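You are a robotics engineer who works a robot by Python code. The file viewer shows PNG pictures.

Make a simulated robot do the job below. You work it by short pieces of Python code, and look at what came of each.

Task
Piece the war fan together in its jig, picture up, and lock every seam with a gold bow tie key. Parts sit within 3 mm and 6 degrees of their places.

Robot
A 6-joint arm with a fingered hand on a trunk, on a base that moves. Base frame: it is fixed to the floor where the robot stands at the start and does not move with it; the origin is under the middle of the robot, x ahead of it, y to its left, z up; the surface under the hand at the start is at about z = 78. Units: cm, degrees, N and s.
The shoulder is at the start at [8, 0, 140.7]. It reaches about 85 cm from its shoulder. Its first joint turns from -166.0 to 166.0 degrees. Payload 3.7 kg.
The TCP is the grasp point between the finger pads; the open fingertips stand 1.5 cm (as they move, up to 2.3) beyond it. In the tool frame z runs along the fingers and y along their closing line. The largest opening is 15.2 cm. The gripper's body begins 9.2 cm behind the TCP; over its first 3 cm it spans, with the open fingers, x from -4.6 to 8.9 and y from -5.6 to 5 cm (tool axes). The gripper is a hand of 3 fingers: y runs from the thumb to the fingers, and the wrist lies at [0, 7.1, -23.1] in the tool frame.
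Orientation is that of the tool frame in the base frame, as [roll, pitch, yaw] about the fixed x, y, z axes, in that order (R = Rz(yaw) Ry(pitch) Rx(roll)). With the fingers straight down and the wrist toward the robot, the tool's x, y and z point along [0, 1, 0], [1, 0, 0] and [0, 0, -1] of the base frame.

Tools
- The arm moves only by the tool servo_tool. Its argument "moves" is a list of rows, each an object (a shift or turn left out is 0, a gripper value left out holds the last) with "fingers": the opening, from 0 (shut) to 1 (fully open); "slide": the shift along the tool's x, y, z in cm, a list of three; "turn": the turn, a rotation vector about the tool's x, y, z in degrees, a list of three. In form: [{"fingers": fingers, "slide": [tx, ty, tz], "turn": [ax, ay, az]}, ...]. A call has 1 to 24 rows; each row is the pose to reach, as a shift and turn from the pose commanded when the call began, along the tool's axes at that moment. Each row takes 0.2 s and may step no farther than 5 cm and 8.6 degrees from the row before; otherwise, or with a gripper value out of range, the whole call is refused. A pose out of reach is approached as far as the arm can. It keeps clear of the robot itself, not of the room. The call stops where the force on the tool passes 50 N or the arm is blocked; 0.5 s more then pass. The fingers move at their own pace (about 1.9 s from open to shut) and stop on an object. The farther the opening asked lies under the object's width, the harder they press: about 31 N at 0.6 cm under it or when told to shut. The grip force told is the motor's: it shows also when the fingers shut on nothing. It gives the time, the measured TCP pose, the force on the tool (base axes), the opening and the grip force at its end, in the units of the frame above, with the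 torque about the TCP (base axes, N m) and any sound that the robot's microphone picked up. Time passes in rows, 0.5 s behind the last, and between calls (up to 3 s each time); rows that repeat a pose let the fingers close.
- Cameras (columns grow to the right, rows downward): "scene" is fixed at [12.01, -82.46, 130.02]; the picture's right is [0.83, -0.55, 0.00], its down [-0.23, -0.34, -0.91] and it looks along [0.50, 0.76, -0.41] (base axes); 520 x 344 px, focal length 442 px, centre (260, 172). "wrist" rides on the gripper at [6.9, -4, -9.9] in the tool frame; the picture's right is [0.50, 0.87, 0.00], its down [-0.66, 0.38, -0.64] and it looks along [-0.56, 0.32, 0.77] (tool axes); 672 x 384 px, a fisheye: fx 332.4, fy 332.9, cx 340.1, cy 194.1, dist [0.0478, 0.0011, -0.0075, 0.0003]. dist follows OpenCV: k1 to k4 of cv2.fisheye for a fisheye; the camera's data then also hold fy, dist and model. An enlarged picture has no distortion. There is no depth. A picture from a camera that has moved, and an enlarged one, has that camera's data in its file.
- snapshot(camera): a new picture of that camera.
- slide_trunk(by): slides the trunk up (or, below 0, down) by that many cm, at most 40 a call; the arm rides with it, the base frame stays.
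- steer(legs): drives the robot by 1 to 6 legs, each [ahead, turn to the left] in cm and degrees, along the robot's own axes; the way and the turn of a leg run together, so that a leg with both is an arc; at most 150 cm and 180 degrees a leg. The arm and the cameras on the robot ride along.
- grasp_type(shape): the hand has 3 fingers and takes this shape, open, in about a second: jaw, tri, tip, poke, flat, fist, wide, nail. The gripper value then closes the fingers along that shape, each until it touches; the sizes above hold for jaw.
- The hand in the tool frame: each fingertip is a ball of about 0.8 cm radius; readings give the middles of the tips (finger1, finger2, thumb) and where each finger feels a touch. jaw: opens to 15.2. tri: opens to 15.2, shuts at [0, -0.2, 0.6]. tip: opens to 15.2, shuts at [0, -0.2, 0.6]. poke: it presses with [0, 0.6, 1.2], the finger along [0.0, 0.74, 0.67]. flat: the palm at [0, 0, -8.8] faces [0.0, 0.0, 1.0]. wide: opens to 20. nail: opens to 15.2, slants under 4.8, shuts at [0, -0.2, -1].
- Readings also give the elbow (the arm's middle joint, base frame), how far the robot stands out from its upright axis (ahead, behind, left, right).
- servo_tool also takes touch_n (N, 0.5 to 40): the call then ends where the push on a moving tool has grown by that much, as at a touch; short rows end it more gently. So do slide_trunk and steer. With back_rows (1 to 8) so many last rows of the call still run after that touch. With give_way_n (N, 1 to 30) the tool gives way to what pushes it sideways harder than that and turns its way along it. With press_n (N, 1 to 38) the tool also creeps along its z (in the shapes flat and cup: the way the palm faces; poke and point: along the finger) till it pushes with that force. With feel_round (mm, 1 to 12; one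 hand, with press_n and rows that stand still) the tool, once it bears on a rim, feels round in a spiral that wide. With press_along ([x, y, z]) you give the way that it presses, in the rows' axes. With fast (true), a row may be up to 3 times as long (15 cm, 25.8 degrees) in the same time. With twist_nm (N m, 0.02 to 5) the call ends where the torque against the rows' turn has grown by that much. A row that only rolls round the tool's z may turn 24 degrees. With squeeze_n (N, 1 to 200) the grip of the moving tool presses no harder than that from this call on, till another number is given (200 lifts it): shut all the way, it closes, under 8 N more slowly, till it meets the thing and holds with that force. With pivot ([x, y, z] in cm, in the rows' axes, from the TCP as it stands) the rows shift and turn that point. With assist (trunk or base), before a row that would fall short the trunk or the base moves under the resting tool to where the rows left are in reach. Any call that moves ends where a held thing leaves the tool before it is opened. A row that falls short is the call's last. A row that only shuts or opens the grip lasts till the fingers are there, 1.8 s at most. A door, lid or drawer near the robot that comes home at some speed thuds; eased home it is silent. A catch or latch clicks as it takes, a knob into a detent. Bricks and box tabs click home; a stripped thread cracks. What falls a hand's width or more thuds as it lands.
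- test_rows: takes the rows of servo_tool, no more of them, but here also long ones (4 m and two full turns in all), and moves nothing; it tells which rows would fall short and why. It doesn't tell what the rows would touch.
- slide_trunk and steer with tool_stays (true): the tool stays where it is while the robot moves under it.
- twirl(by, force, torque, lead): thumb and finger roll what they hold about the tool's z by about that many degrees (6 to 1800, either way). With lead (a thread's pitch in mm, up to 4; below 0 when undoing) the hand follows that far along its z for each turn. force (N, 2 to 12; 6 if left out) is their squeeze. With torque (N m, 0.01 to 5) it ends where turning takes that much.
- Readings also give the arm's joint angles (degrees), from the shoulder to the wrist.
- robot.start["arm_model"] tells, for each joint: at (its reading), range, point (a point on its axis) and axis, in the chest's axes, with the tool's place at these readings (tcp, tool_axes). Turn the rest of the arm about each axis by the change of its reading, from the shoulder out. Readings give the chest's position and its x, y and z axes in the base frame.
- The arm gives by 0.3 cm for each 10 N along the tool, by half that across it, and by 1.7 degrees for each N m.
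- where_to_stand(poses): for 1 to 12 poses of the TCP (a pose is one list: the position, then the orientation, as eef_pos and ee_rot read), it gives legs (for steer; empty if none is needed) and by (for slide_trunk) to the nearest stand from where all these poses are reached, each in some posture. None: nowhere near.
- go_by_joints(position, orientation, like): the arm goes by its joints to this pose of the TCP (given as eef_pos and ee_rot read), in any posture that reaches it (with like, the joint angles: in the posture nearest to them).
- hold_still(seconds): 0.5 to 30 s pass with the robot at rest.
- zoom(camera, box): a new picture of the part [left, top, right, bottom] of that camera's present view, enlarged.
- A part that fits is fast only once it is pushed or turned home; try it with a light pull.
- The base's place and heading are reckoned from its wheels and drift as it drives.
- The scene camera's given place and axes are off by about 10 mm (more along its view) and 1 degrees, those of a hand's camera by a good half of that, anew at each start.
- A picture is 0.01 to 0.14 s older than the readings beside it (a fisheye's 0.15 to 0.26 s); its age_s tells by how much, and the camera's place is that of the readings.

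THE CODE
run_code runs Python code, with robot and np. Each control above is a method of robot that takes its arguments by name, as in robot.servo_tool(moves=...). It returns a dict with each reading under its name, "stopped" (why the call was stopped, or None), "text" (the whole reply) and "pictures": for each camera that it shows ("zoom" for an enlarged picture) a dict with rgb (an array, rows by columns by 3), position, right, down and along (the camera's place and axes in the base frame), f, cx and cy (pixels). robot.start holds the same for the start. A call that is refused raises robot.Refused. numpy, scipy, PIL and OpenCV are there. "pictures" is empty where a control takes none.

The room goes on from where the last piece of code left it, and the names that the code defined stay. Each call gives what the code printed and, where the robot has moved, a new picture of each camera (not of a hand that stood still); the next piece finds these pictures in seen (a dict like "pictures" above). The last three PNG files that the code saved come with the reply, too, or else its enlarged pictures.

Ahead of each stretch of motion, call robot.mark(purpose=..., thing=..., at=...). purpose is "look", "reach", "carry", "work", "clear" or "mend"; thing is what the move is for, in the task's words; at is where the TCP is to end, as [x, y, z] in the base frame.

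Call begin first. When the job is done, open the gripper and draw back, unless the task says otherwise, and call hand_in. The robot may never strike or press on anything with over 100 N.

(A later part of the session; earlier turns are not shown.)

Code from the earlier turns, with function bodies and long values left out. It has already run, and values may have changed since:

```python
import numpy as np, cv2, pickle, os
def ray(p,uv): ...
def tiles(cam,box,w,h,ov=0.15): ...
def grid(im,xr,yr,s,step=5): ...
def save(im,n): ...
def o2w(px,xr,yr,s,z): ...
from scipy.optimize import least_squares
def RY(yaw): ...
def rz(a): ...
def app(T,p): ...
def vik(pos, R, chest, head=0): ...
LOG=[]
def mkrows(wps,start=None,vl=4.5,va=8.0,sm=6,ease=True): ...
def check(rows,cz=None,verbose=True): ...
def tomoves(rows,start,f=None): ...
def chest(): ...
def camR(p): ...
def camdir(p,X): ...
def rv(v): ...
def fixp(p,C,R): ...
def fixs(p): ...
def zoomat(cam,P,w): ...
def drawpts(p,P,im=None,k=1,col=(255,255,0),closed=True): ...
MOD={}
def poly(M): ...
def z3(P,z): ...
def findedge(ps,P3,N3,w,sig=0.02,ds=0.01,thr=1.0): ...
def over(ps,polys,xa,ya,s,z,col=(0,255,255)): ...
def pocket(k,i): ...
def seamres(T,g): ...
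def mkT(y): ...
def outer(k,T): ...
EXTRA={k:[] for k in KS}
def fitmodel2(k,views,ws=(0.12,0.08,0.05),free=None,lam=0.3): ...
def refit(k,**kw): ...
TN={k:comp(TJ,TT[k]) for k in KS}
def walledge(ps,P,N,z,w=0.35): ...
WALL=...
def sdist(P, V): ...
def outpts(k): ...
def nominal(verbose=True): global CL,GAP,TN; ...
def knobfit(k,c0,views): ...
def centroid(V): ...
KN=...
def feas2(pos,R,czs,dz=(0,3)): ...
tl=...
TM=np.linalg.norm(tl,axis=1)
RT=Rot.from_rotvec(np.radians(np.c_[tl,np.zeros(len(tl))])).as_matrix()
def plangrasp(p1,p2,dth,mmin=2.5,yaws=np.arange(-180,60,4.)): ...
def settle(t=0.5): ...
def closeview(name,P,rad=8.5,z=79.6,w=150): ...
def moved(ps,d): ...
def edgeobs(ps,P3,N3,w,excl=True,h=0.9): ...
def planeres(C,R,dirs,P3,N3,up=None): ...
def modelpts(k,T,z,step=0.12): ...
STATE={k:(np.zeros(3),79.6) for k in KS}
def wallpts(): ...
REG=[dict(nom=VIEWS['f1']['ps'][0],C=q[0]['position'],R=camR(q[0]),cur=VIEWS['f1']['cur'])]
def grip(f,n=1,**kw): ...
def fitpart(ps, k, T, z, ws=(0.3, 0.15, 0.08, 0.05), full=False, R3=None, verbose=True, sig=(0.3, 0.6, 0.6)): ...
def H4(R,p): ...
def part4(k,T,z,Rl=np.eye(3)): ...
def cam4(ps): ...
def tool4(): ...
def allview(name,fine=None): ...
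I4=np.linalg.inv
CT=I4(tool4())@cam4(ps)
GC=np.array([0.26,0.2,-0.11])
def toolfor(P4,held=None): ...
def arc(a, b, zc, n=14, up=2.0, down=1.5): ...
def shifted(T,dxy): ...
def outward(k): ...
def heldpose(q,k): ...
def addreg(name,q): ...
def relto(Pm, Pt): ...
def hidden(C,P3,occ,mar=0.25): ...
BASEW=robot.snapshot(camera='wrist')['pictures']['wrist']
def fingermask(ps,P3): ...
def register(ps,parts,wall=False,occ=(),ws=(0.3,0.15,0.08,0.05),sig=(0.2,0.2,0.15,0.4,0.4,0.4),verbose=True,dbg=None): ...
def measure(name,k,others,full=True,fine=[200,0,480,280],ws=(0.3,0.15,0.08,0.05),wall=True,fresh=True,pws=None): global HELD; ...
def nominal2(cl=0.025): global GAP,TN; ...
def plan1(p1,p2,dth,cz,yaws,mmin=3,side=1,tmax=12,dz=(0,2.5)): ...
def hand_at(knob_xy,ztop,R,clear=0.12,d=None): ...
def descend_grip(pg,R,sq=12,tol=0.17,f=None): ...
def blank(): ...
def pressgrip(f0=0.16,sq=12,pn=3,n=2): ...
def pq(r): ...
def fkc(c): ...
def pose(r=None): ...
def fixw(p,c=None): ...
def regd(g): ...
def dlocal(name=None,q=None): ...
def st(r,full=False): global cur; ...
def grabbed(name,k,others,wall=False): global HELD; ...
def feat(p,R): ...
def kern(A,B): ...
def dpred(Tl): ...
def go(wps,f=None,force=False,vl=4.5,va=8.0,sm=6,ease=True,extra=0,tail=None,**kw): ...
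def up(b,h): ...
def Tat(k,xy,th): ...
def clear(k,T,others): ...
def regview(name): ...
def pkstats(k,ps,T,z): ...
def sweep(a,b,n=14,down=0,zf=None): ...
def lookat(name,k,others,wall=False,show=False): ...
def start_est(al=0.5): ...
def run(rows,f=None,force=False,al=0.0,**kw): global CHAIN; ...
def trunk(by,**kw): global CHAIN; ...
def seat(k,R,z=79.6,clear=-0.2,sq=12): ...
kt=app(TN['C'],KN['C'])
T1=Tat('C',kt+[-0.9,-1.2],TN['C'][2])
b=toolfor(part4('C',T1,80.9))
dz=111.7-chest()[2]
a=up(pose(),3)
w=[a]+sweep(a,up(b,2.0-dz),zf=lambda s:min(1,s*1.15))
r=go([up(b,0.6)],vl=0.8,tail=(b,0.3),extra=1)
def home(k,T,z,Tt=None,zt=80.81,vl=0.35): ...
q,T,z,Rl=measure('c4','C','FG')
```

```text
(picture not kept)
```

```python
b=relto(part4('C',T,z),part4('C',TN['C'],z))
r=run([b,b,b,b],f=[0,0,0,0.17])
ps=moved(allview('c5',[200,0,480,280]),dlocal()); STATE['C']=(T,80.8); q,d=register(ps,'FG',wall=True); addreg('c5',q)
for k in 'CGF':
    Tk=fitpart(q,k,*STATE[k])[0]
    if k=='C': STATE[k]=(Tk,80.8)
print(clear('C',STATE['C'][0],'G'))
def plan2(p1,p2,dth,cz1,cz2,yaws,mmin=2.5,sides=(1,1),tmax=12):
    sel=TM<=tmax+.01; R1=np.array([RY(y) for y in yaws])[:,None]@RT[sel][None]
    m1,s1=feas2(p1,R1,[cz1],(0,3)); m2,s2=feas2(p2,rz(dth)@R1,[cz2],(0,2)); m=np.where((s1[0]==sides[0])&(s2[0]==sides[1]),np.minimum(m1[0],m2[0]),-99)
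    if not (m>mmin).any(): return None
    sc=np.where(m>mmin,np.minimum(m,15)*0.1-TM[sel][None],-999); i,j=np.unravel_index(sc.argmax(),sc.shape)
    return dict(R=R1[i,j],yaw=float(yaws[i]),tilt=tl[sel][j].round(1).tolist(),t=float(TM[sel][j].round()),m=float(m[i,j].round(1)))
sh=lambda o: o and {k:v for k,v in o.items() if k!='R'}
for cz1 in (106,109,112):
    for cz2 in (112,118,124,130,136): print(cz1,cz2,sh(plan2(np.r_[KN['D']+[.2,.15],81.2],np.r_[app(TN['D'],KN['D']),82.3],TN['D'][2],cz1,cz2,np.arange(-100,-40,1.),mmin=1.5)))
blank()
```

```text
rows 4 margin 3.7 Dmax 59.7 elbow z 103 jump 0 q_end [-30.  68.   0.  35.  10. -64. 164.]
t 82.3 pos [71.42 34.67 82.16] rot [-179.6   -0.3  -45.1] F [-0.22, 0.11, 2.23] w 2.91 gf 10.7 cz 112.05 
  err [-0.05  0.04 -0.08] [0.  0.  0.1] | chain [-0.04  0.06 -0.3 ] [ 0.1 -0.2  0.2] [-30.0, 68.1, 0.0, 35.1, 10.4, -64.1, 163.8]
reg [ 0.011 -0.044  0.039 -0.015 -0.046 -0.05 ] n [73, 91, 66, 221] med 0.004
part C knob [71.427 34.665] turn 0.57 z 80.800 lean [0. 0.] d [-0.03 -0.02 -0.09] n 231 med 0.003
part G knob [66.847 44.45 ] turn 160.31 z 80.800 lean [0. 0.] d [-0.02  0.    0.3 ] n 203 med 0.006
part F knob [56.053 42.941] turn 80.23 z 80.800 lean [-0. -0.] d [-0.01 -0.01  0.07] n 134 med 0.006
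{'wall': 0.04, 'G': 0.08}
106 112 None
106 118 {'yaw': -74.0, 'tilt': [4.2, 4.2], 't': 6.0, 'm': 3.0}
106 124 {'yaw': -74.0, 'tilt': [4.2, 4.2], 't': 6.0, 'm': 3.1}
106 130 {'yaw': -75.0, 'tilt': [4.2, 4.2], 't': 6.0, 'm': 3.4}
106 136 {'yaw': -76.0, 'tilt': [5.2, 3.0], 't': 6.0, 'm': 3.8}
109 112 None
109 118 {'yaw': -74.0, 'tilt': [4.2, 4.2], 't': 6.0, 'm': 2.1}
109 124 {'yaw': -75.0, 'tilt': [4.2, 4.2], 't': 6.0, 'm': 2.5}
109 130 {'yaw': -76.0, 'tilt': [5.2, 3.0], 't': 6.0, 'm': 2.6}
109 136 {'yaw': -76.0, 'tilt': [4.2, 4.2], 't': 6.0, 'm': 2.8}
112 112 None
112 118 {'yaw': -73.0, 'tilt': [5.7, 5.7], 't': 8.0, 'm': 3.7}
112 124 {'yaw': -74.0, 'tilt': [5.7, 5.7], 't': 8.0, 'm': 3.9}
112 130 {'yaw': -74.0, 'tilt': [5.7, 5.7], 't': 8.0, 'm': 4.0}
112 136 {'yaw': -75.0, 'tilt': [6.9, 4.0], 't': 8.0, 'm': 4.1}
at 82 s; pictures: scene, wrist, o.png
```

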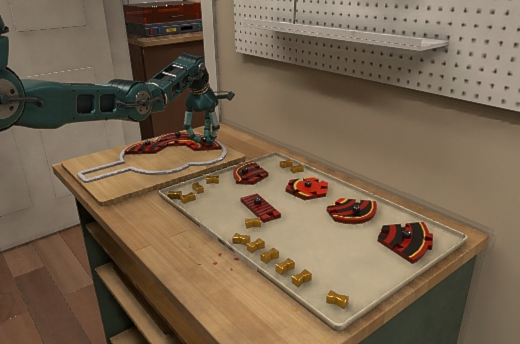

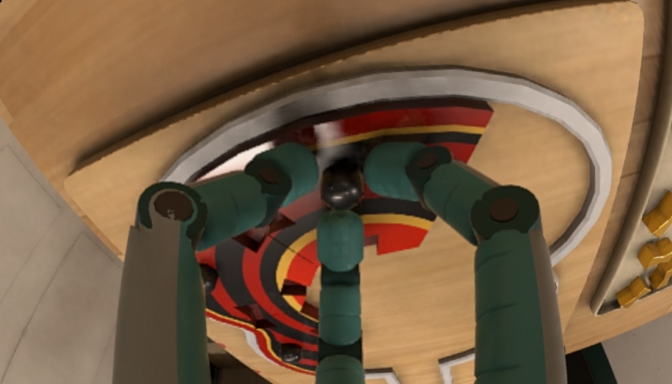

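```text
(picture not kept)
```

```python
o=plan2(np.r_[KN['D']+[.2,.15],81.2],np.r_[app(TN['D'],KN['D']),82.3],TN['D'][2],107,119,np.arange(-100,-40,1.),mmin=1.5); print(sh(o)); R1=o['R']
pg=hand_at(KN['D'],79.6,R1,clear=-0.2); dz=107-chest()[2]
robot.mark(purpose='reach',thing='upper right part of the war fan',at=pg.round(1).tolist())
a=up(pose(),3); b=up((pg,R1),3.0-dz); w=[a]+sweep(a,b); print(check(mkrows(w)))
print(robot.test_rows(moves=tomoves(mkrows(w),pose()))['text'])
```

```text
{'yaw': -74.0, 'tilt': [4.2, 4.2], 't': 6.0, 'm': 2.8}
rows 16 margin 4.4 Dmax 59.5 elbow z 103 jump 4 q_end [ 23.  74.   0.  36.  24. -73. 140.]
(np.float64(4.359232355271416), np.float64(103.32699653217993), np.float64(3.7846817306340217))
every row is in reach
fingertips at the last pose, as now bent (base frame): [[78.3, -24.3, 88.9], [77.4, -21.0, 88.6], [80.7, -21.8, 89.0]]
at 82 s; pictures: scene, wrist
```

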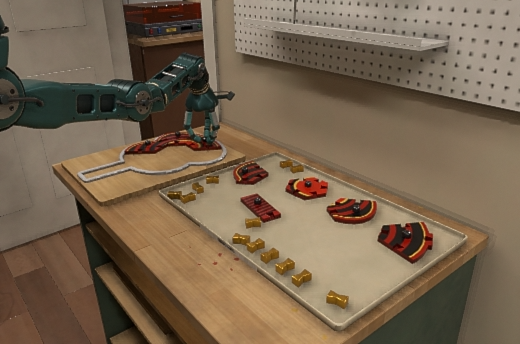

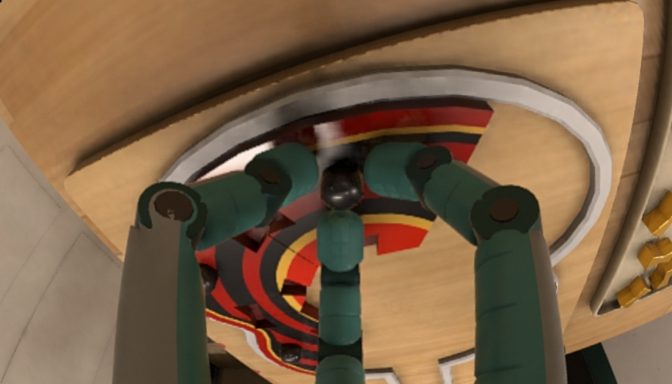

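```python
go(w,f=0.16); trunk(dz); settle()
q=lookat('d1','D','BE'); EXTRA['D'].append((q,np.zeros(3),79.6))
r=seat('D',R1,clear=-0.25)
def close(sq=12):
    r=grip(0.0,n=3,squeeze_n=sq)
    if r['grip_force']<0.7*sq: r=grip(0.0,n=1,squeeze_n=sq)
    print(r['fingertips'],r.get('touch')); return r
close(); q,T,z=grabbed('d2','D','BE'); blank()
```

```text
rows 16 margin 4.4 Dmax 59.5 elbow z 103 jump 4 q_end [ 23.  74.   0.  36.  24. -73. 140.]
t 84.0 pos [78.38 20.56 86.46] rot [-178.7   -1.5  -52.9] F [-0.7, 0.1, 0.3] w 2.41 gf 0.1 cz 112.01 stopped in row 7: the held thing left the tool; the commanded pose is now the measured one
  err [-0.3  42.83 -2.78] [ 1.1  3.9 21.1] | chain [-15.9, 71.2, 0.0, 37.4, 13.6, -69.5, 158.1]
t 85.2 pos [78.41 20.37 82.02] rot [-178.4   -1.4  -53. ] F [1.9, 1.7, 7.8] w 2.4 gf 0.1 cz 107.28 
t 85.7 pos [78.51 20.38 82.19] rot [-178.2   -1.4  -53.1] F [1.37, 0.62, 8.34] w 2.31 gf 0.0 cz 107.27 
numpy/_core/fromnumeric.py:3860: RuntimeWarning: Mean of empty slice.
  return _methods._mean(a, axis=axis, dtype=dtype,
numpy/_core/_methods.py:144: RuntimeWarning: invalid value encountered in scalar divide
  ret = ret.dtype.type(ret / rcount)
reg [0. 0. 0. 0. 0. 0.] n [0, 0, 0] med nan
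rows 35 margin 3.6 Dmax 59.7 elbow z 94 jump 3 q_end [ 23.  71.   0.  35.  25. -69. 138.]
t 93.9 pos [ 78.38 -22.33  81.13] rot [-175.9   -4.1  -74.1] F [-0.8, 2.4, 9.0] w 2.38 gf 0.0 cz 107.22 
  err [-0.22  0.18  0.04] [0.1 0.2 0.1] | chain [-0.16  0.25  0.12] [ 0.3 -0.   0. ] [23.0, 71.6, 0.0, 34.0, 25.2, -69.0, 138.2]
[[1.8, 0.9, 0.53], [-1.57, 0.93, 0.46], [0.03, -2.04, 0.71]] [[1.45, 1.36, 1.61], [-1.2, 1.22, 1.36], None] [-0.8, 2.4, 9.0]
t 95.6 pos [ 78.47 -22.49  81.05] rot [-175.7   -4.4  -74. ] F [-0.95, 0.2, 8.91] w 0.0 gf 12.3 cz 107.21 
[[0.59, 0.43, 0.62], [-0.56, 0.39, 0.48], [0.03, -0.55, 0.73]] None
reg [-0.123 -0.045  0.06  -0.098  0.133 -0.089] n [0, 20] med 0.011
part D knob [ 78.772 -22.487] turn -0.14 z 79.600 lean [ 0. -0.] d [ 0.18  0.18 -0.14] n 46 med 0.013
knob in tool [-0.36 -0.57  1.51]
at 96 s; pictures: scene, wrist, o.png
```

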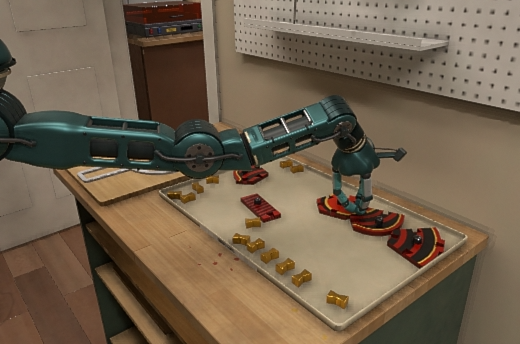

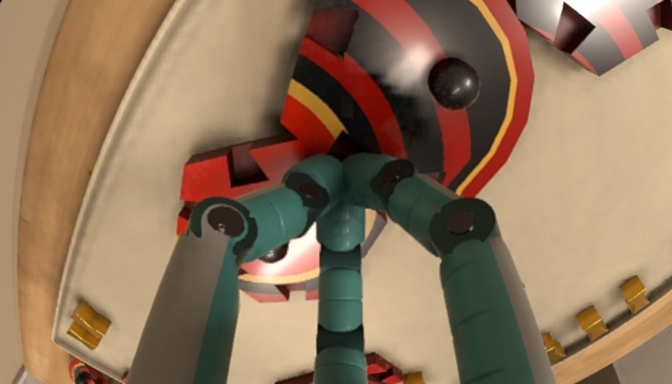

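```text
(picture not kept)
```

```python
REG.pop(); REG.pop(); EXTRA['D'].pop(); STATE['D']=(np.zeros(3),79.6)
_st=st
def st(r,full=False,allow=False):
    _st(r,full)
    if r['stopped'] and not (allow or ALLOW): blank(); raise RuntimeError('stopped: '+r['stopped'])
    return r
ALLOW=False
sc1=[fixs(p) for p in tiles('scene',[45,120,480,340],87,58)]
xa,ya,s=(30,92),(-47,53),16
save(over(sc1,[poly(MOD[k]) for k in 'ABDEH'],xa,ya,s,79.6),'o1.png')
ps=moved(allview('m1'),dpred(tool4())); save(over(ps,[poly(MOD[k]) for k in 'ABDEH'],(55,92),(-47,20),24,79.6),'o2.png')
print(LOG[-7]['text'] if 'text' in LOG[-7] else ''); print([l['text'] for l in LOG if l['time']==84.0][0])
```

```text
time: 80.2
eef_pos: [71.31, 34.67, 82.28]
ee_rot: [-179.6, -0.4, -45.6]
wrist_force: [0.4, -1.1, 2.7]
torque: [-0.02, -0.01, -0.01]
gripper_width: 1.56
grip_force: 11.6
shape: jaw
fingertips: [[1.3, 0.72, 0.51], [-1.35, 0.62, 0.5], [0.02, -1.35, 0.5]]
touch: [[0.78, 0.44, 0.62], [-0.82, 0.45, 0.61], [0.0, -0.74, 0.66]]
joint angles: [-30.1, 68.1, 0.0, 35.3, 9.9, -64.2, 164.5]
elbow: [43.42, 16.85, 102.6]
joints allow a turn about the tool's z of: [0.0, -20.0]
trunk travel left (down, up): [-48.0, 36.0]
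robot x, y, heading: [6.8, 0.14, 0.3]
stands out: [75.1, 26.8, 40.0, 30.4]
chest position: [6.91, 0.01, 112.05]
chest axes: [[1.0, 0.0005, 0.0002], [-0.0005, 1.0, 0.0001], [-0.0002, -0.0001, 1.0]]
time: 84.0
eef_pos: [78.45, 20.51, 86.4]
ee_rot: [-178.8, -1.5, -53.1]
wrist_force: [-0.7, 0.1, 0.3]
torque: [-0.02, 0.0, 0.01]
gripper_width: 2.41
grip_force: 0.1
shape: jaw
fingertips: [[1.64, 1.02, 0.67], [-1.8, 1.06, 0.5], [-0.03, -2.01, 0.57]]
joint angles: [-15.9, 71.2, 0.0, 37.4, 13.6, -69.5, 158.1]
elbow: [47.0, 9.02, 104.4]
joints allow a turn about the tool's z of: [10.0, -20.0]
trunk travel left (down, up): [-48.1, 35.9]
robot x, y, heading: [6.8, 0.14, 0.3]
stands out: [81.4, 26.8, 30.4, 30.4]
chest position: [6.9, 0.2, 112.01]
chest axes: [[1.0, 0.0007, 0.0003], [-0.0007, 1.0, -0.0017], [-0.0003, 0.0017, 1.0]]
stopped in row 7: the held thing left the tool; the commanded pose is now the measured one
at 96 s; pictures: o1.png, o2.png
```

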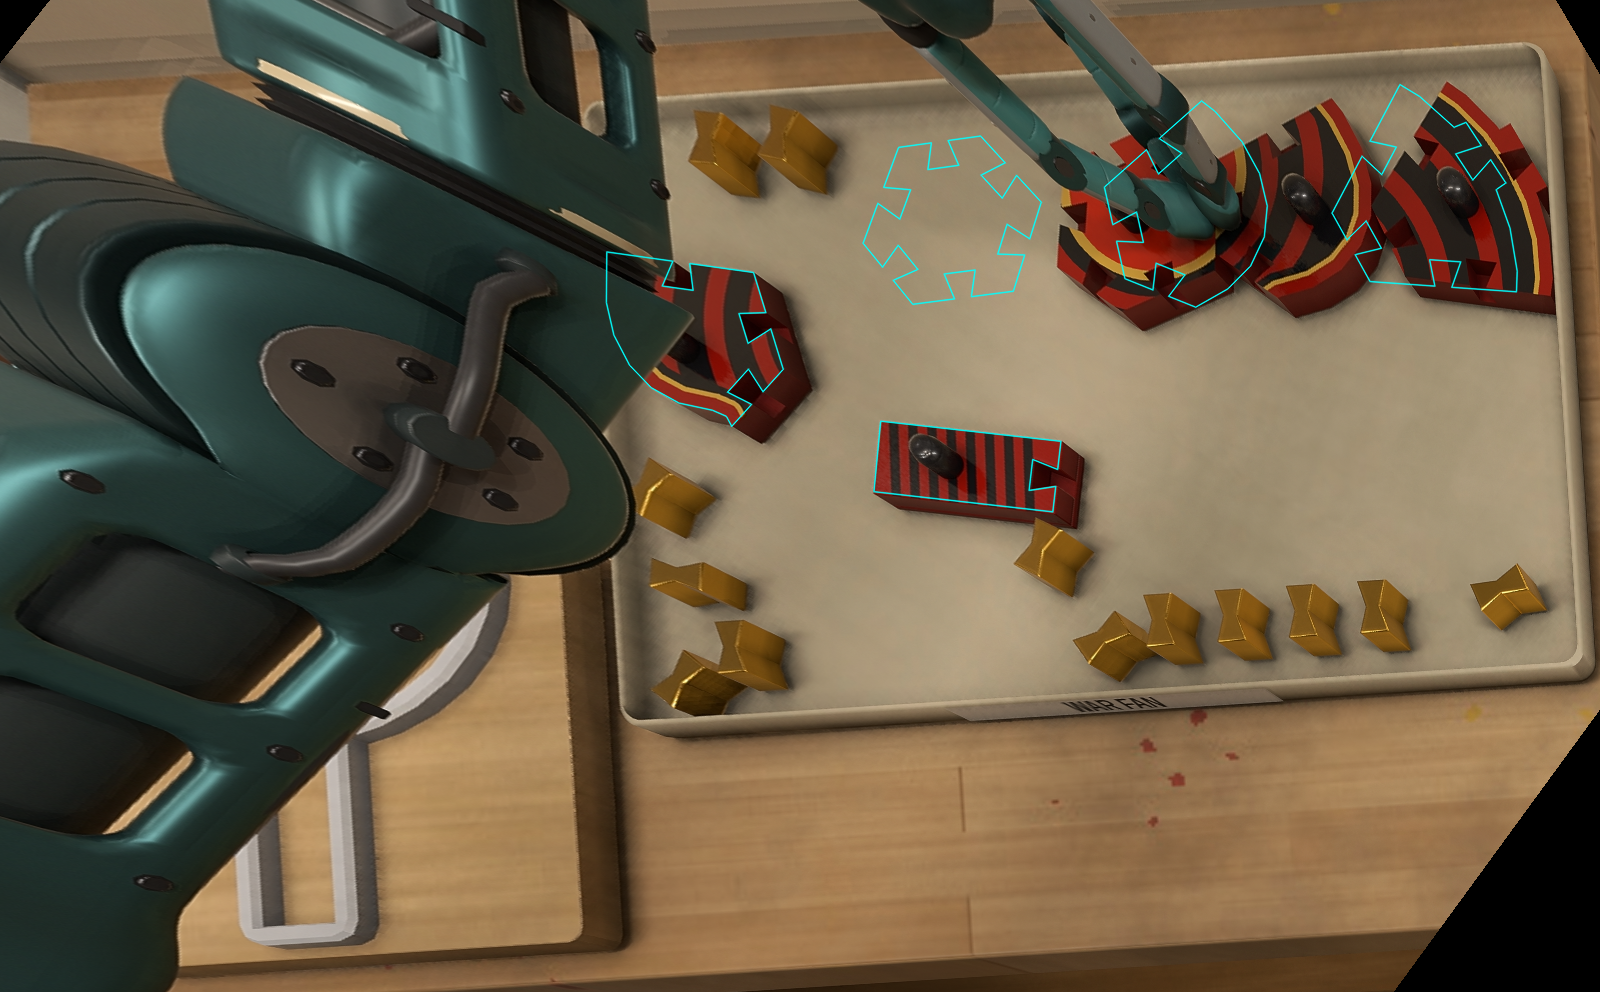

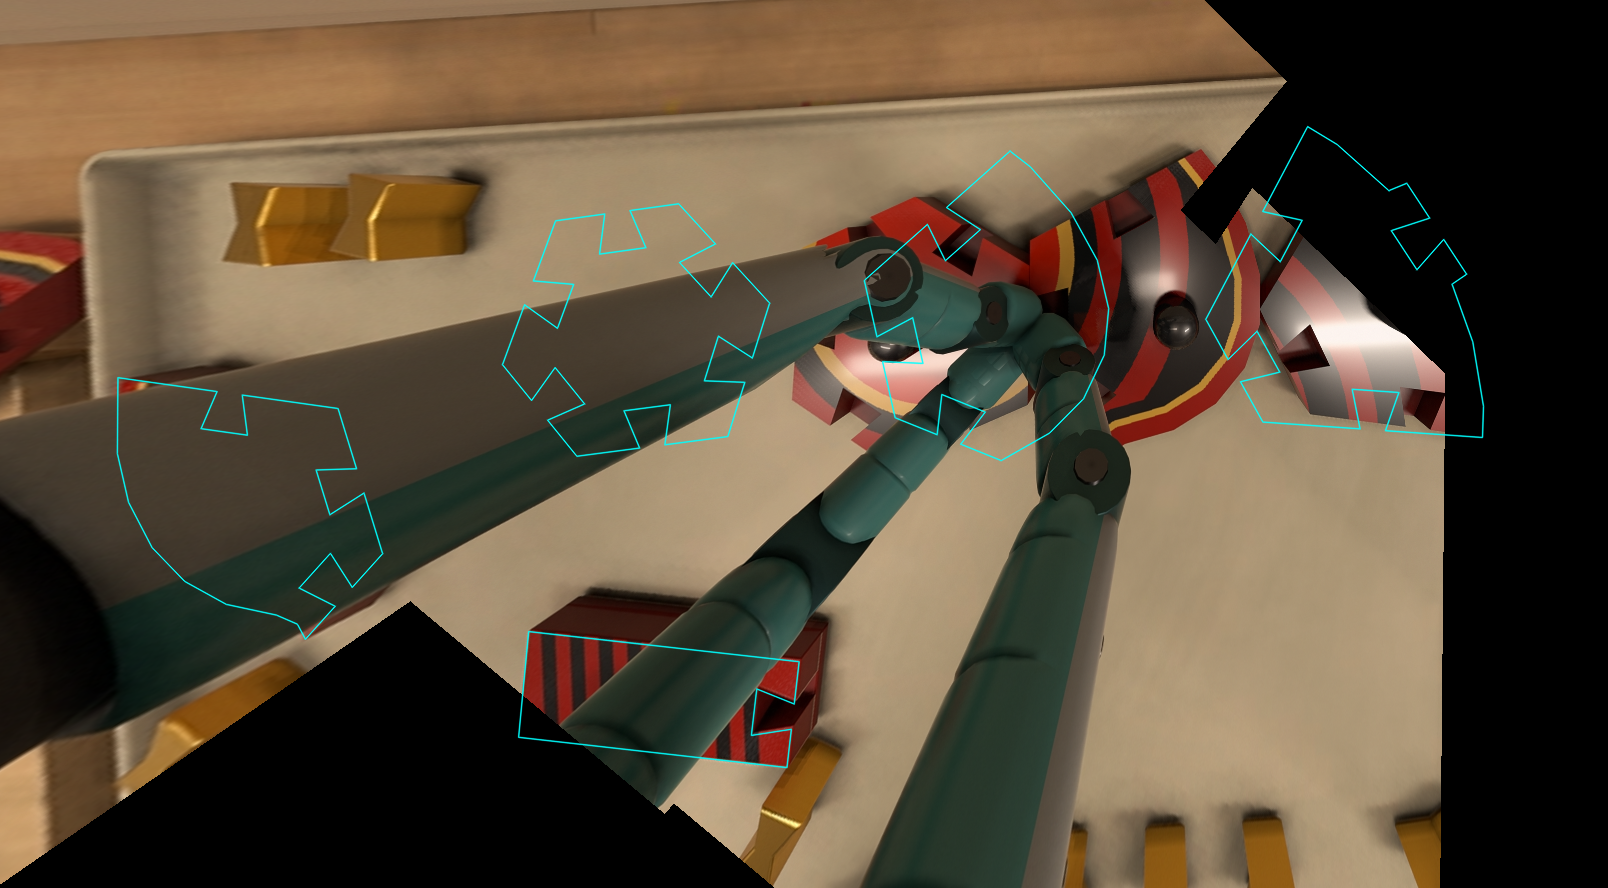

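```python
robot.mark(purpose='mend',thing='top part of the war fan',at=[72,14,92])
a=up(pose(),4); b=(np.array([73,10,91.]),RY(-62)); w=[a]+sweep(a,b)
go(w,f=0.3,extra=2)
ps=moved(allview('m2',[30,0,480,280]),dpred(tool4()))
save(over(ps,[app(STATE[k][0],poly(MOD[k])) for k in 'FGC'],(45,92),(0,53),24,80.8),'o1.png')
z=zoomat('scene',np.array([76,24,81]),120); save(cv2.resize(z['rgb'],None,fx=2,fy=2),'o2.png')
```

```text
rows 12 margin 3.9 Dmax 59.6 elbow z 97 jump 6 q_end [  -7.   66.    0.   73.   13. -100.  166.]
t 98.2 pos [73.14  9.96 90.43] rot [179.6   0.2 -62.2] F [-0.33, 0.3, 0.34] w 4.44 gf 0.0 cz 107.13 
  err [ 0.14 -0.04 -0.57] [-0.   0.4 -0.2] | chain [ 0.    0.05 -0.54] [-0.   0.2 -0.1] [-7.2, 65.9, 0.0, 72.2, 13.3, -100.1, 166.3]
at 98 s; pictures: scene, wrist, o1.png, o2.png
```

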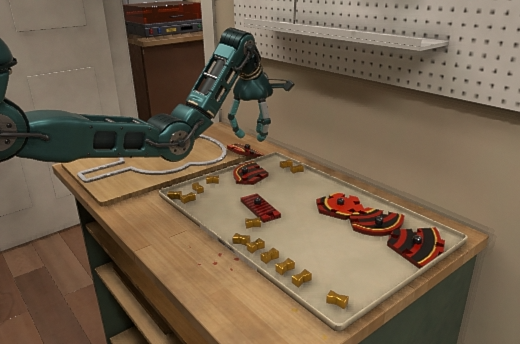

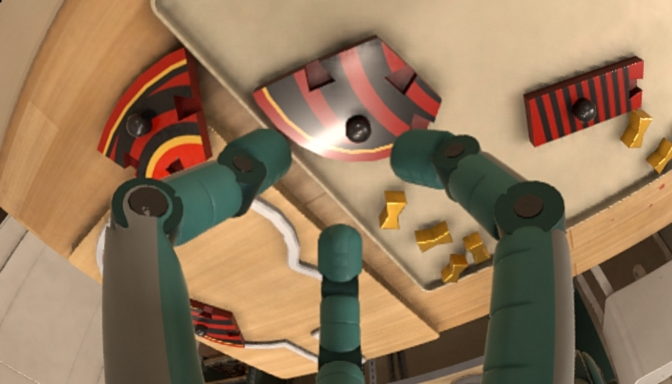

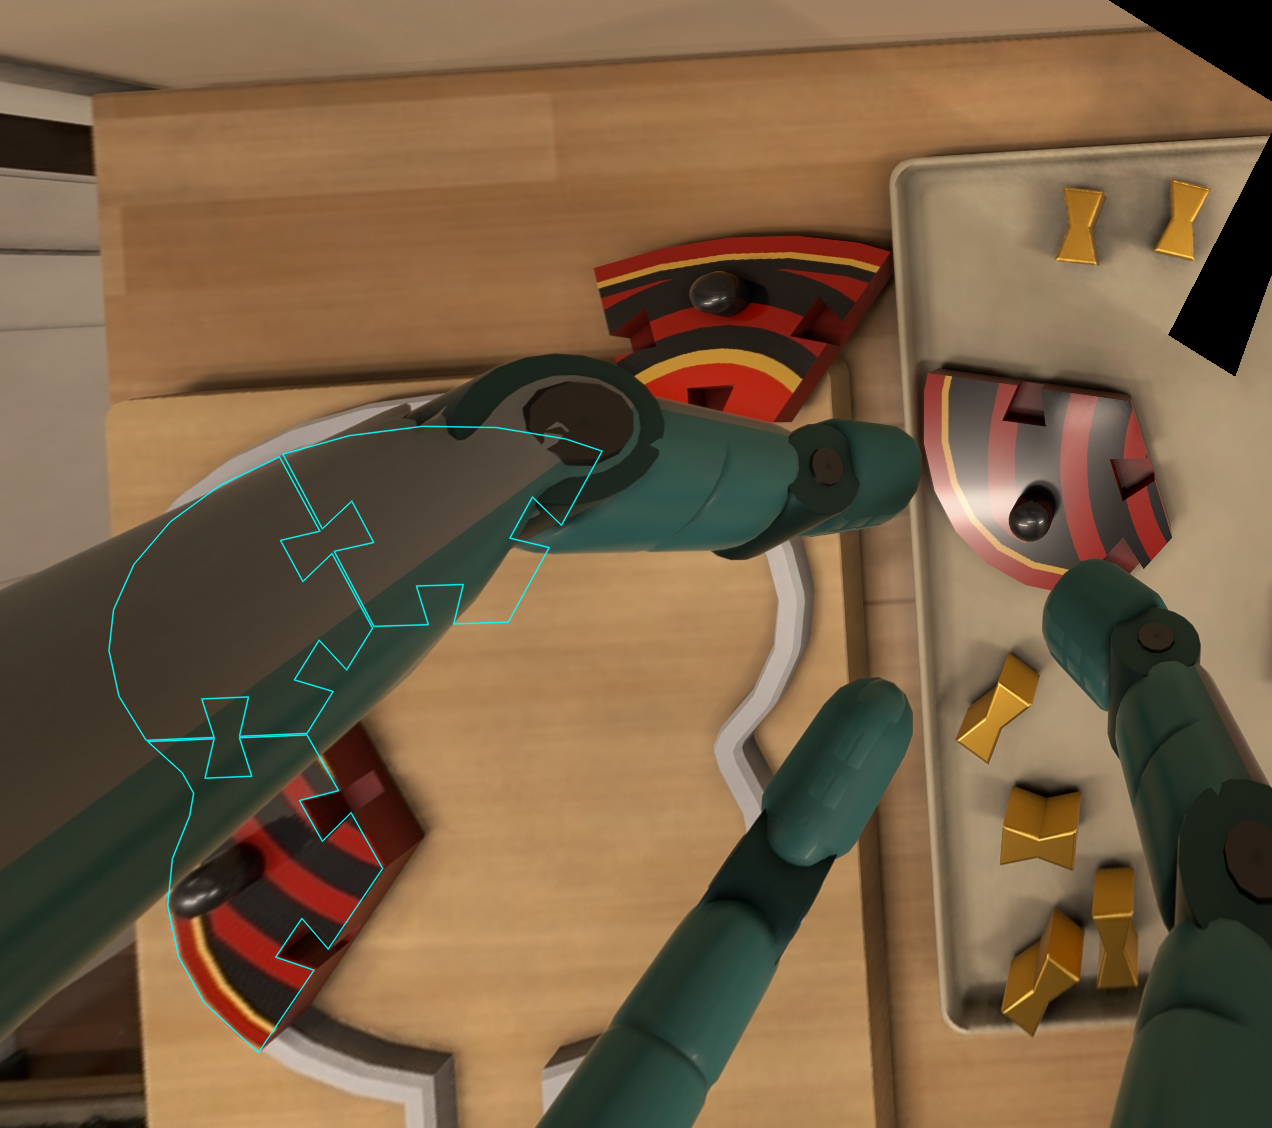

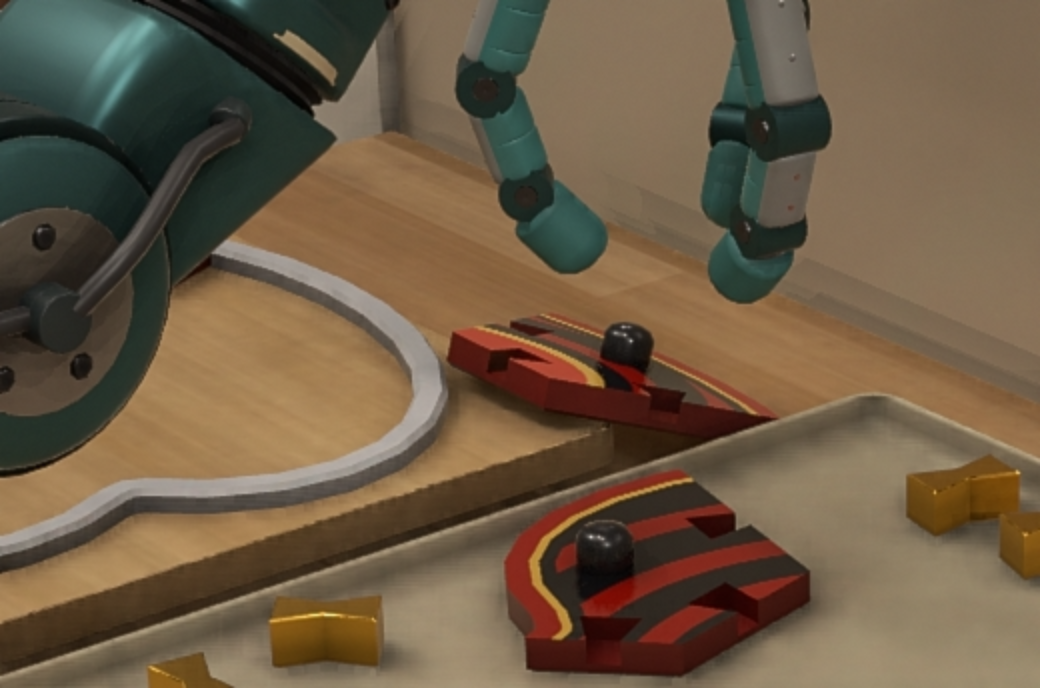

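```python
q,d=register(ps,'AHF',wall=True,ws=(0.4,0.2,0.1,0.05),occ=[(np.array([[73,28],[82,30],[82,15],[73,20.]]),81.5)]); addreg('m2',q)
M=MOD['C']; Pm=poly(M); print(np.c_[np.arange(len(Pm)),Pm].round(1).tolist())
zs=z
# hand-picked corners: outer right, inner right, outer left in the top view; inner left, inner right, outer right in the scene view
w3=lambda px:o2w(px,(45,92),(0,53),24,80.8)
dirs=[camdir(ps[0],w3(p))@camR(q[0]).T for p in [(880,250),(775,420),(595,268)]]
sd=[ray(zs,np.array(p)/2) for p in [(451,333),(548,384),(776,419)]]
V=z3(M['V'][[0,1,3]]-KN['C'],0); Vs=z3(M['V'][[2,1,0]]-KN['C'],0)
def f(y):
    R=rv(y[3:]); return np.r_[np.cross(V@R.T+y[:3]-q[0]['position'],dirs).ravel(),np.cross(Vs@R.T+y[:3]-zs['position'],sd).ravel()]
s_=least_squares(f,[79,24,80.3,0,17,0]); y=s_.x; print(y.round(2),np.abs(s_.fun).max())
R=rv(y[3:]); th=np.degrees(np.arctan2(R[1,0]-R[0,1],R[0,0]+R[1,1])); T,z,Rl=fitpart(q,'C',Tat('C',y[:2],th),y[2],full=True,R3=R@rz(-th),sig=(0.3,2,2))
PC=part4('C',T,z,Rl); top=z3(Pm-KN['C'],0)@PC[:3,:3].T+PC[:3,3]; bot=top-1.2*PC[:3,2]; print('normal',PC[:3,2].round(3))
Vt=z3(M['V']-KN['C'],-1.2)@PC[:3,:3].T+PC[:3,3]; print('bottom corners',Vt.round(2).tolist()); print('rim dist of inner corners',sdist(Vt[1:3,:2],WALL)-1.165)
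print('COM',PC[:3,:3]@np.r_[centroid(Pm)-KN['C'],-0.6]+PC[:3,3])
im=drawpts(zs,top,None,2); im=drawpts(zs,bot,im,2,(0,255,255)); save(im,'o1.png')
save(grid(over(q,[WALL,Vt[:,:2]],(66,86),(13,33),45,79.6),(66,86),(13,33),45,2),'o2.png')
```

```text
reg [ 0.042 -0.014  0.137 -0.037 -0.064  0.003] n [270, 111, 5, 0, 48] med 0.005
[[0.0, 57.1, -9.2], [1.0, 54.0, -7.5], [2.0, 55.2, -6.3], [3.0, 53.5, -5.4], [4.0, 53.1, -7.0], [5.0, 50.0, -5.3], [6.0, 49.9, -3.0], [7.0, 51.6, -3.4], [8.0, 51.5, -1.5], [9.0, 49.9, -1.9], [10.0, 49.8, 0.3], [11.0, 53.0, 2.0], [12.0, 53.3, 0.3], [13.0, 55.1, 1.2], [14.0, 53.9, 2.4], [15.0, 57.1, 4.1], [16.0, 57.8, 1.3], [17.0, 58.2, -1.8], [18.0, 58.1, -4.8], [19.0, 57.6, -7.7]]
[79.66 23.63 79.77 -0.79 16.34  3.66] 0.1953324359523556
part C knob [79.648 23.334] turn 3.09 z 79.975 lean [-0.91 17.15] d [-0.01 -0.29 -0.6 ] n 314 med 0.004
normal [0.295 0.016 0.955]
bottom corners [[81.32, 16.67, 78.31], [74.34, 20.27, 80.41], [73.91, 25.86, 80.45], [80.59, 29.95, 78.32], [81.45, 27.21, 78.1], [81.96, 24.18, 77.99], [82.05, 21.12, 78.01], [81.73, 18.2, 78.16]]
rim dist of inner corners [3.53382602 0.05066113]
COM [78.75895574 23.23474605 79.62308451]
at 98 s; pictures: o1.png, o2.png
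```

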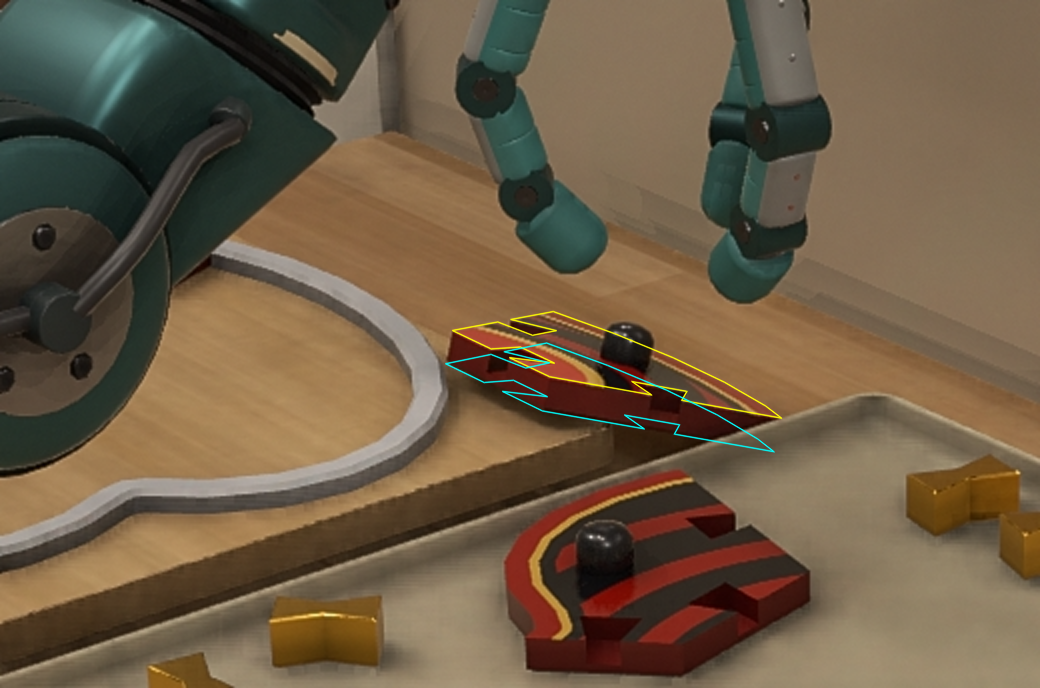

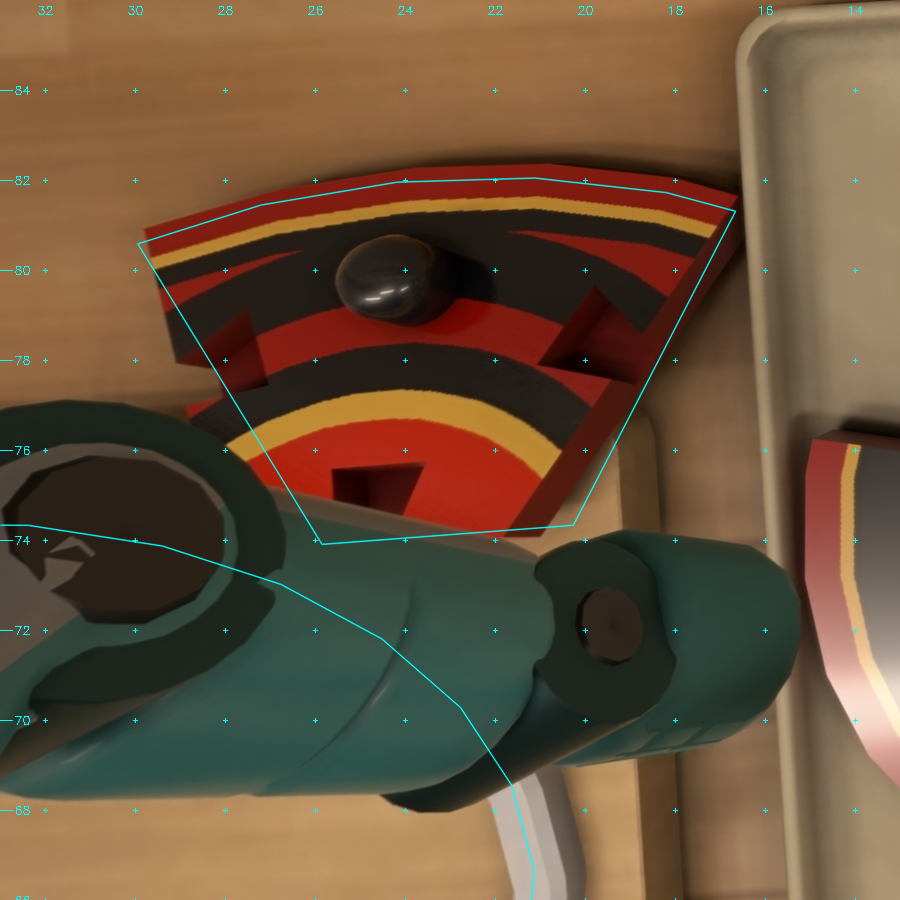

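```python
TH=np.array([0,-8.55,0.55])
def thumb_at(P,R):
    pm=np.asarray(P,float)-R@(TH+GC); d=dpred(H4(R,pm)); return pm-d[:3],R
path=[(82.6,23.35,80.55),(81.6,23.35,80.55),(79,23.35,81.1),(76.5,23.5,82.05),(74,24.2,82.75),(70.5,26,82.75),(67.4,28.5,82.4)]
for yaw in (-62,-58,-54):
  for cz in (115,118,121):
    R=rv(7*np.array([np.cos(np.radians(yaw)),np.sin(np.radians(yaw)),0])*-1)@RY(yaw)
    print(yaw,cz,(R@np.array([0,12.6,0])).round(1),end=' '); check([thumb_at(P,R) for P in path],cz)
```

```text
-62 115 [-11.   -5.9   1.5] rows 7 margin -7.6 Dmax 60.0 elbow z 92 jump 357 q_end [ -28.   43.    0.   90.   -0. -100. -180.]
-62 118 [-11.   -5.9   1.5] rows 7 margin -7.6 Dmax 60.5 elbow z 94 jump 357 q_end [ -28.   40.    0.   89.   -0.  -96. -180.]
-62 121 [-11.   -5.9   1.5] rows 7 margin -7.6 Dmax 61.2 elbow z 96 jump 356 q_end [ -28.   37.    0.   86.   -0.  -91. -180.]
-58 115 [-10.6  -6.6   1.5] rows 7 margin -4.6 Dmax 60.2 elbow z 92 jump 17 q_end [ -27.   43.    0.   90.    3. -100.  177.]
-58 118 [-10.6  -6.6   1.5] rows 7 margin -4.4 Dmax 60.7 elbow z 94 jump 20 q_end [-27.  40.   0.  89.   2. -96. 176.]
-58 121 [-10.6  -6.6   1.5] rows 7 margin -4.9 Dmax 61.4 elbow z 96 jump 25 q_end [-27.  38.   0.  86.   2. -91. 176.]
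-54 115 [-10.1  -7.4   1.5] rows 7 margin -0.9 Dmax 60.4 elbow z 92 jump 18 q_end [ -26.   43.    0.   90.    5. -100.  173.]
-54 118 [-10.1  -7.4   1.5] rows 7 margin -2.8 Dmax 61.0 elbow z 94 jump 21 q_end [-26.  40.   0.  88.   5. -96. 172.]
-54 121 [-10.1  -7.4   1.5] rows 7 margin -6.1 Dmax 61.6 elbow z 96 jump 33 q_end [-26.  38.   0.  86.   5. -91. 172.]
at 98 s; pictures: none, as the robot has not moved
```

```python
def Rth(yaw,t): return rv(-t*np.array([np.cos(np.radians(yaw)),np.sin(np.radians(yaw)),0]))@RY(yaw)
ys=[(-58,5.5),(-58,5.5),(-57,7),(-55,7),(-53,6),(-49,4),(-45,3)]
W=[thumb_at(P,Rth(*y_)) for P,y_ in zip(path,ys)]; check(W,115)
for p,R in W: print([(p+R@np.array(t)).round(1).tolist() for t in ([7.4,4.3,1.5],[-7.4,4.3,1.5])],vik(p,R,np.r_[chest()[:2],115],0)[0][6].round())
robot.mark(purpose='mend',thing='top part of the war fan',at=W[0][0].round(1).tolist())
trunk(115-chest()[2],tool_stays=True); CHAIN=None
go([up(W[0],4.5)],f=1.0,vl=1.5,extra=3); print(cur['fingertips'])
ps=moved(allview('m3'),dpred(tool4())); q,d=register(ps,'AF',wall=True,ws=(0.4,0.2,0.1,0.05),occ=[(np.array([[73,28],[82,30],[82,15],[73,20.]]),81.5)]); addreg('m3',q)
T2,z2,Rl2=fitpart(q,'C',T,z,full=True,R3=Rl); blank()
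```

```text
rows 7 margin 4.0 Dmax 59.6 elbow z 91 jump 12 q_end [-23.  41.   0.  93.  13. -98. 164.]
[[75.6, 10.4, 80.7], [67.7, 23.0, 80.7]] 163.0
[[74.6, 10.4, 80.7], [66.7, 23.0, 80.7]] 164.0
[[72.2, 10.3, 81.6], [64.2, 22.7, 81.6]] 165.0
[[70.2, 10.2, 82.6], [61.7, 22.3, 82.6]] 165.0
[[68.2, 10.7, 83.1], [59.3, 22.5, 83.1]] 165.0
[[65.6, 12.0, 82.7], [55.9, 23.2, 82.7]] 165.0
[[63.5, 14.2, 82.1], [53.1, 24.7, 82.1]] 164.0
t 100.1 pos [73.19  9.88 90.65] rot [179.7   0.2 -62.1] F [0.2, 0.1, -0.2] w 4.44 gf 0.0 cz 115.07 
rows 12 margin 6.7 Dmax 59.1 elbow z 100 jump 5 q_end [-16.  67.   0.  40.   9. -75. 165.]
t 102.6 pos [75.22 18.99 86.2 ] rot [174.6   0.  -58.1] F [0.42, 0.05, -0.23] w 15.19 gf 0.0 cz 115.05 
  err [-0.19 -0.05 -0.12] [ 0.1 -0.  -0.1] | chain [-16.3, 66.6, 0.0, 42.2, 9.1, -75.4, 164.8]
[[7.3, 4.23, 0.6], [-7.33, 4.3, 0.58], [-0.01, -8.38, 0.56]]
reg [ 0.062  0.062 -0.183 -0.061 -0.025  0.028] n [202, 85, 59, 128] med 0.006
part C knob [79.664 23.355] turn 3.06 z 79.990 lean [-0.94 16.96] d [ 0.02  0.02 -0.03] n 346 med 0.002
at 103 s; pictures: scene, wrist, o.png
```

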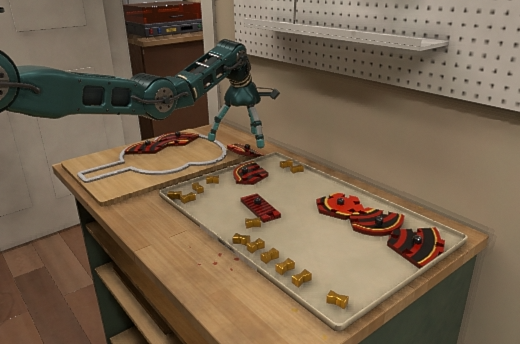

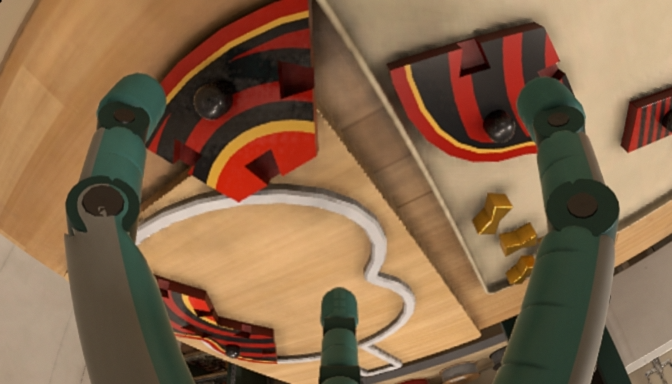

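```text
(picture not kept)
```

```python
W=[thumb_at(P,Rth(*y_)) for P,y_ in zip(path,ys)]
ALLOW=True
r=go([up(W[0],0.8)],vl=1.3,tail=(W[0],0.4),touch_n=5); print(r.get('touch'))
if not r['stopped']:
    r=go(W[1:4],vl=0.45,touch_n=6,extra=1); print(r.get('touch'))
ALLOW=False
zs=zoomat('scene',np.array([75,24,81]),100); save(cv2.resize(zs['rgb'],None,fx=2,fy=2),'o.png')
```

```text
rows 5 margin 4.2 Dmax 59.6 elbow z 104 jump 2 q_end [-16.  65.   0.  36.  10. -68. 163.]
t 104.8 pos [75.38 19.04 82.06] rot [174.6   0.  -58. ] F [-0.4, -0.4, 0.5] w 15.19 gf 0.2 cz 115.05 
  err [0.01 0.03 0.15] [ 0.1 -0.1 -0. ] | chain [0.01 0.03 0.15] [ 0.1 -0.1 -0. ] [-16.3, 65.1, 0.0, 36.5, 9.5, -68.3, 163.5]
None
rows 16 margin 5.6 Dmax 59.3 elbow z 97 jump 3 q_end [-18.  53.   0.  67.   9. -88. 165.]
t 108.2 pos [69.76 18.81 83.76] rot [173.1  -0.  -54.9] F [-0.3, -0.3, 0.8] w 15.18 gf 0.1 cz 115.05 
  err [0.19 0.03 0.13] [ 0.1 -0.1  0.1] | chain [0.2  0.05 0.27] [ 0.1 -0.2  0.1] [-17.7, 53.5, 0.0, 66.2, 9.4, -87.8, 164.9]
None
at 108 s; pictures: scene, wrist, o.png
```

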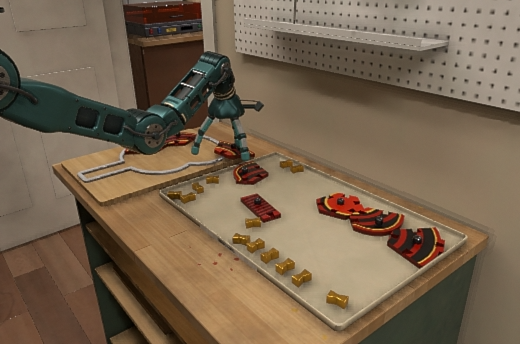

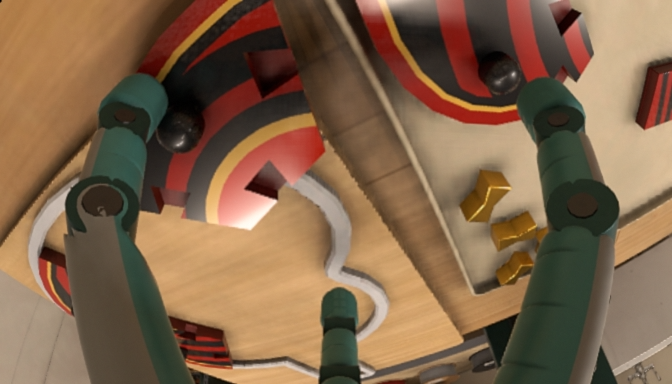

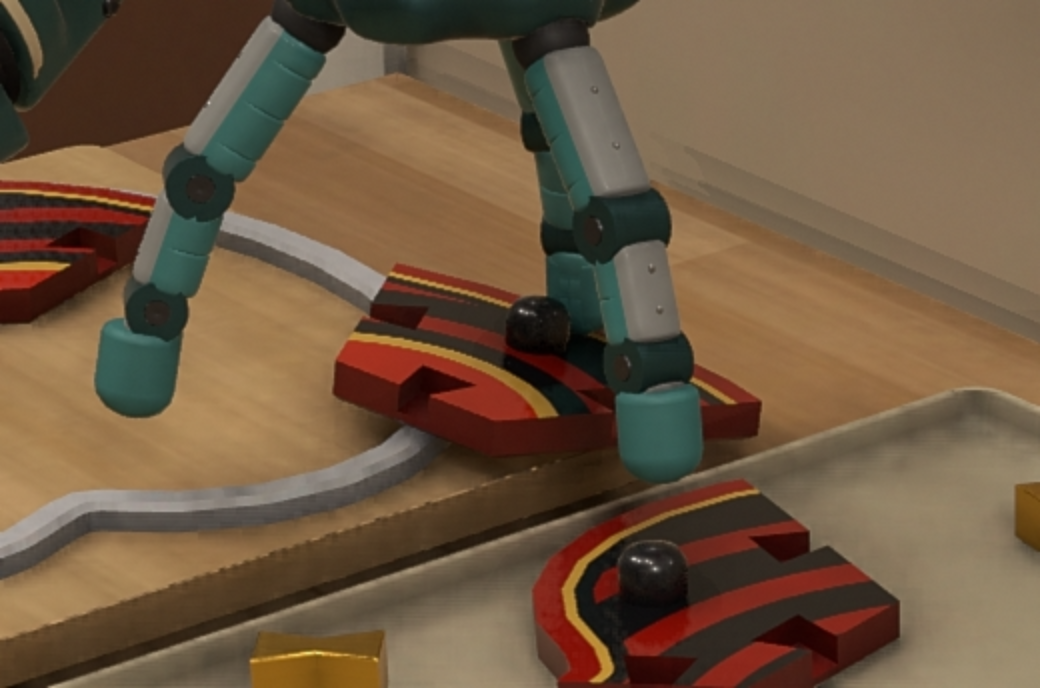

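```python
def pnp(k,obs,y0):
    def f(y):
        R=rv(y[3:]); return np.concatenate([np.cross(R@np.r_[MOD[k]['V'][i]-KN[k],0]+y[:3]-p['position'],ray(p,np.array(uv,float))) for i,p,uv in obs])
    s_=least_squares(f,y0); y=s_.x; R=rv(y[3:]); th=np.degrees(np.arctan2(R[1,0]-R[0,1],R[0,0]+R[1,1])); print('pnp',y.round(2),np.abs(s_.fun).max().round(2))
    return Tat(k,y[:2],th),y[2],R@rz(-th)
ps=moved(allview('m4'),dpred(tool4())); q,d=register(ps,'AF',wall=True,ws=(0.3,0.15,0.08,0.05),occ=[(np.array([[67,28],[77,32],[78,15],[67,19.]]),82)]); addreg('m4',q)
bw=fixp(BASEW,q[0]['position'],camR(q[0]))
T,z,Rl=pnp('C',[(3,zs,(198.5,132.5)),(2,zs,(168,180)),(1,zs,(248.5,212)),(0,zs,(380,201)),(2,bw,(250,229)),(1,bw,(325,150))],[74,23,81.3,0,5,5])
T,z,Rl=fitpart(q,'C',T,z,full=True,R3=Rl,sig=(0.3,2,2))
def show3(k,T,z,Rl,q,xa,ya):
    PC=part4(k,T,z,Rl); Vt=z3(MOD[k]['V']-KN[k],-1.2)@PC[:3,:3].T+PC[:3,3]; print('bottom corners',Vt.round(1).tolist(),'COM',(PC[:3,:3]@np.r_[centroid(poly(MOD[k]))-KN[k],-0.6]+PC[:3,3]).round(2))
    p,R=pose(); print('thumb',((cam4(q)@I4(CT))@np.r_[TH+GC,1])[:3].round(2))
    save(grid(over(q,[WALL,Vt[:,:2]],xa,ya,35,z),xa,ya,35,2),'o.png')
show3('C',T,z,Rl,q,(58,82),(12,40))
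```

```text
reg [ 0.016  0.034 -0.242 -0.07   0.116 -0.034] n [240, 89, 48, 164] med 0.005
pnp [74.88 23.33 81.23  5.52  5.87 20.17] 0.05
part C knob [74.854 23.276] turn 19.97 z 81.315 lean [4.42 6.6 ] d [-0.02 -0.05 -0.23] n 236 med 0.003
bottom corners [[78.6, 17.7, 79.2], [70.6, 18.9, 80.3], [68.6, 24.1, 80.9], [74.1, 30.1, 80.7], [75.8, 27.8, 80.3], [77.1, 25.0, 80.0], [78.1, 22.1, 79.6], [78.6, 19.2, 79.4]] COM [74.1  23.02 80.78]
thumb [76.71 23.59 81.97]
at 108 s; pictures: o.png
```

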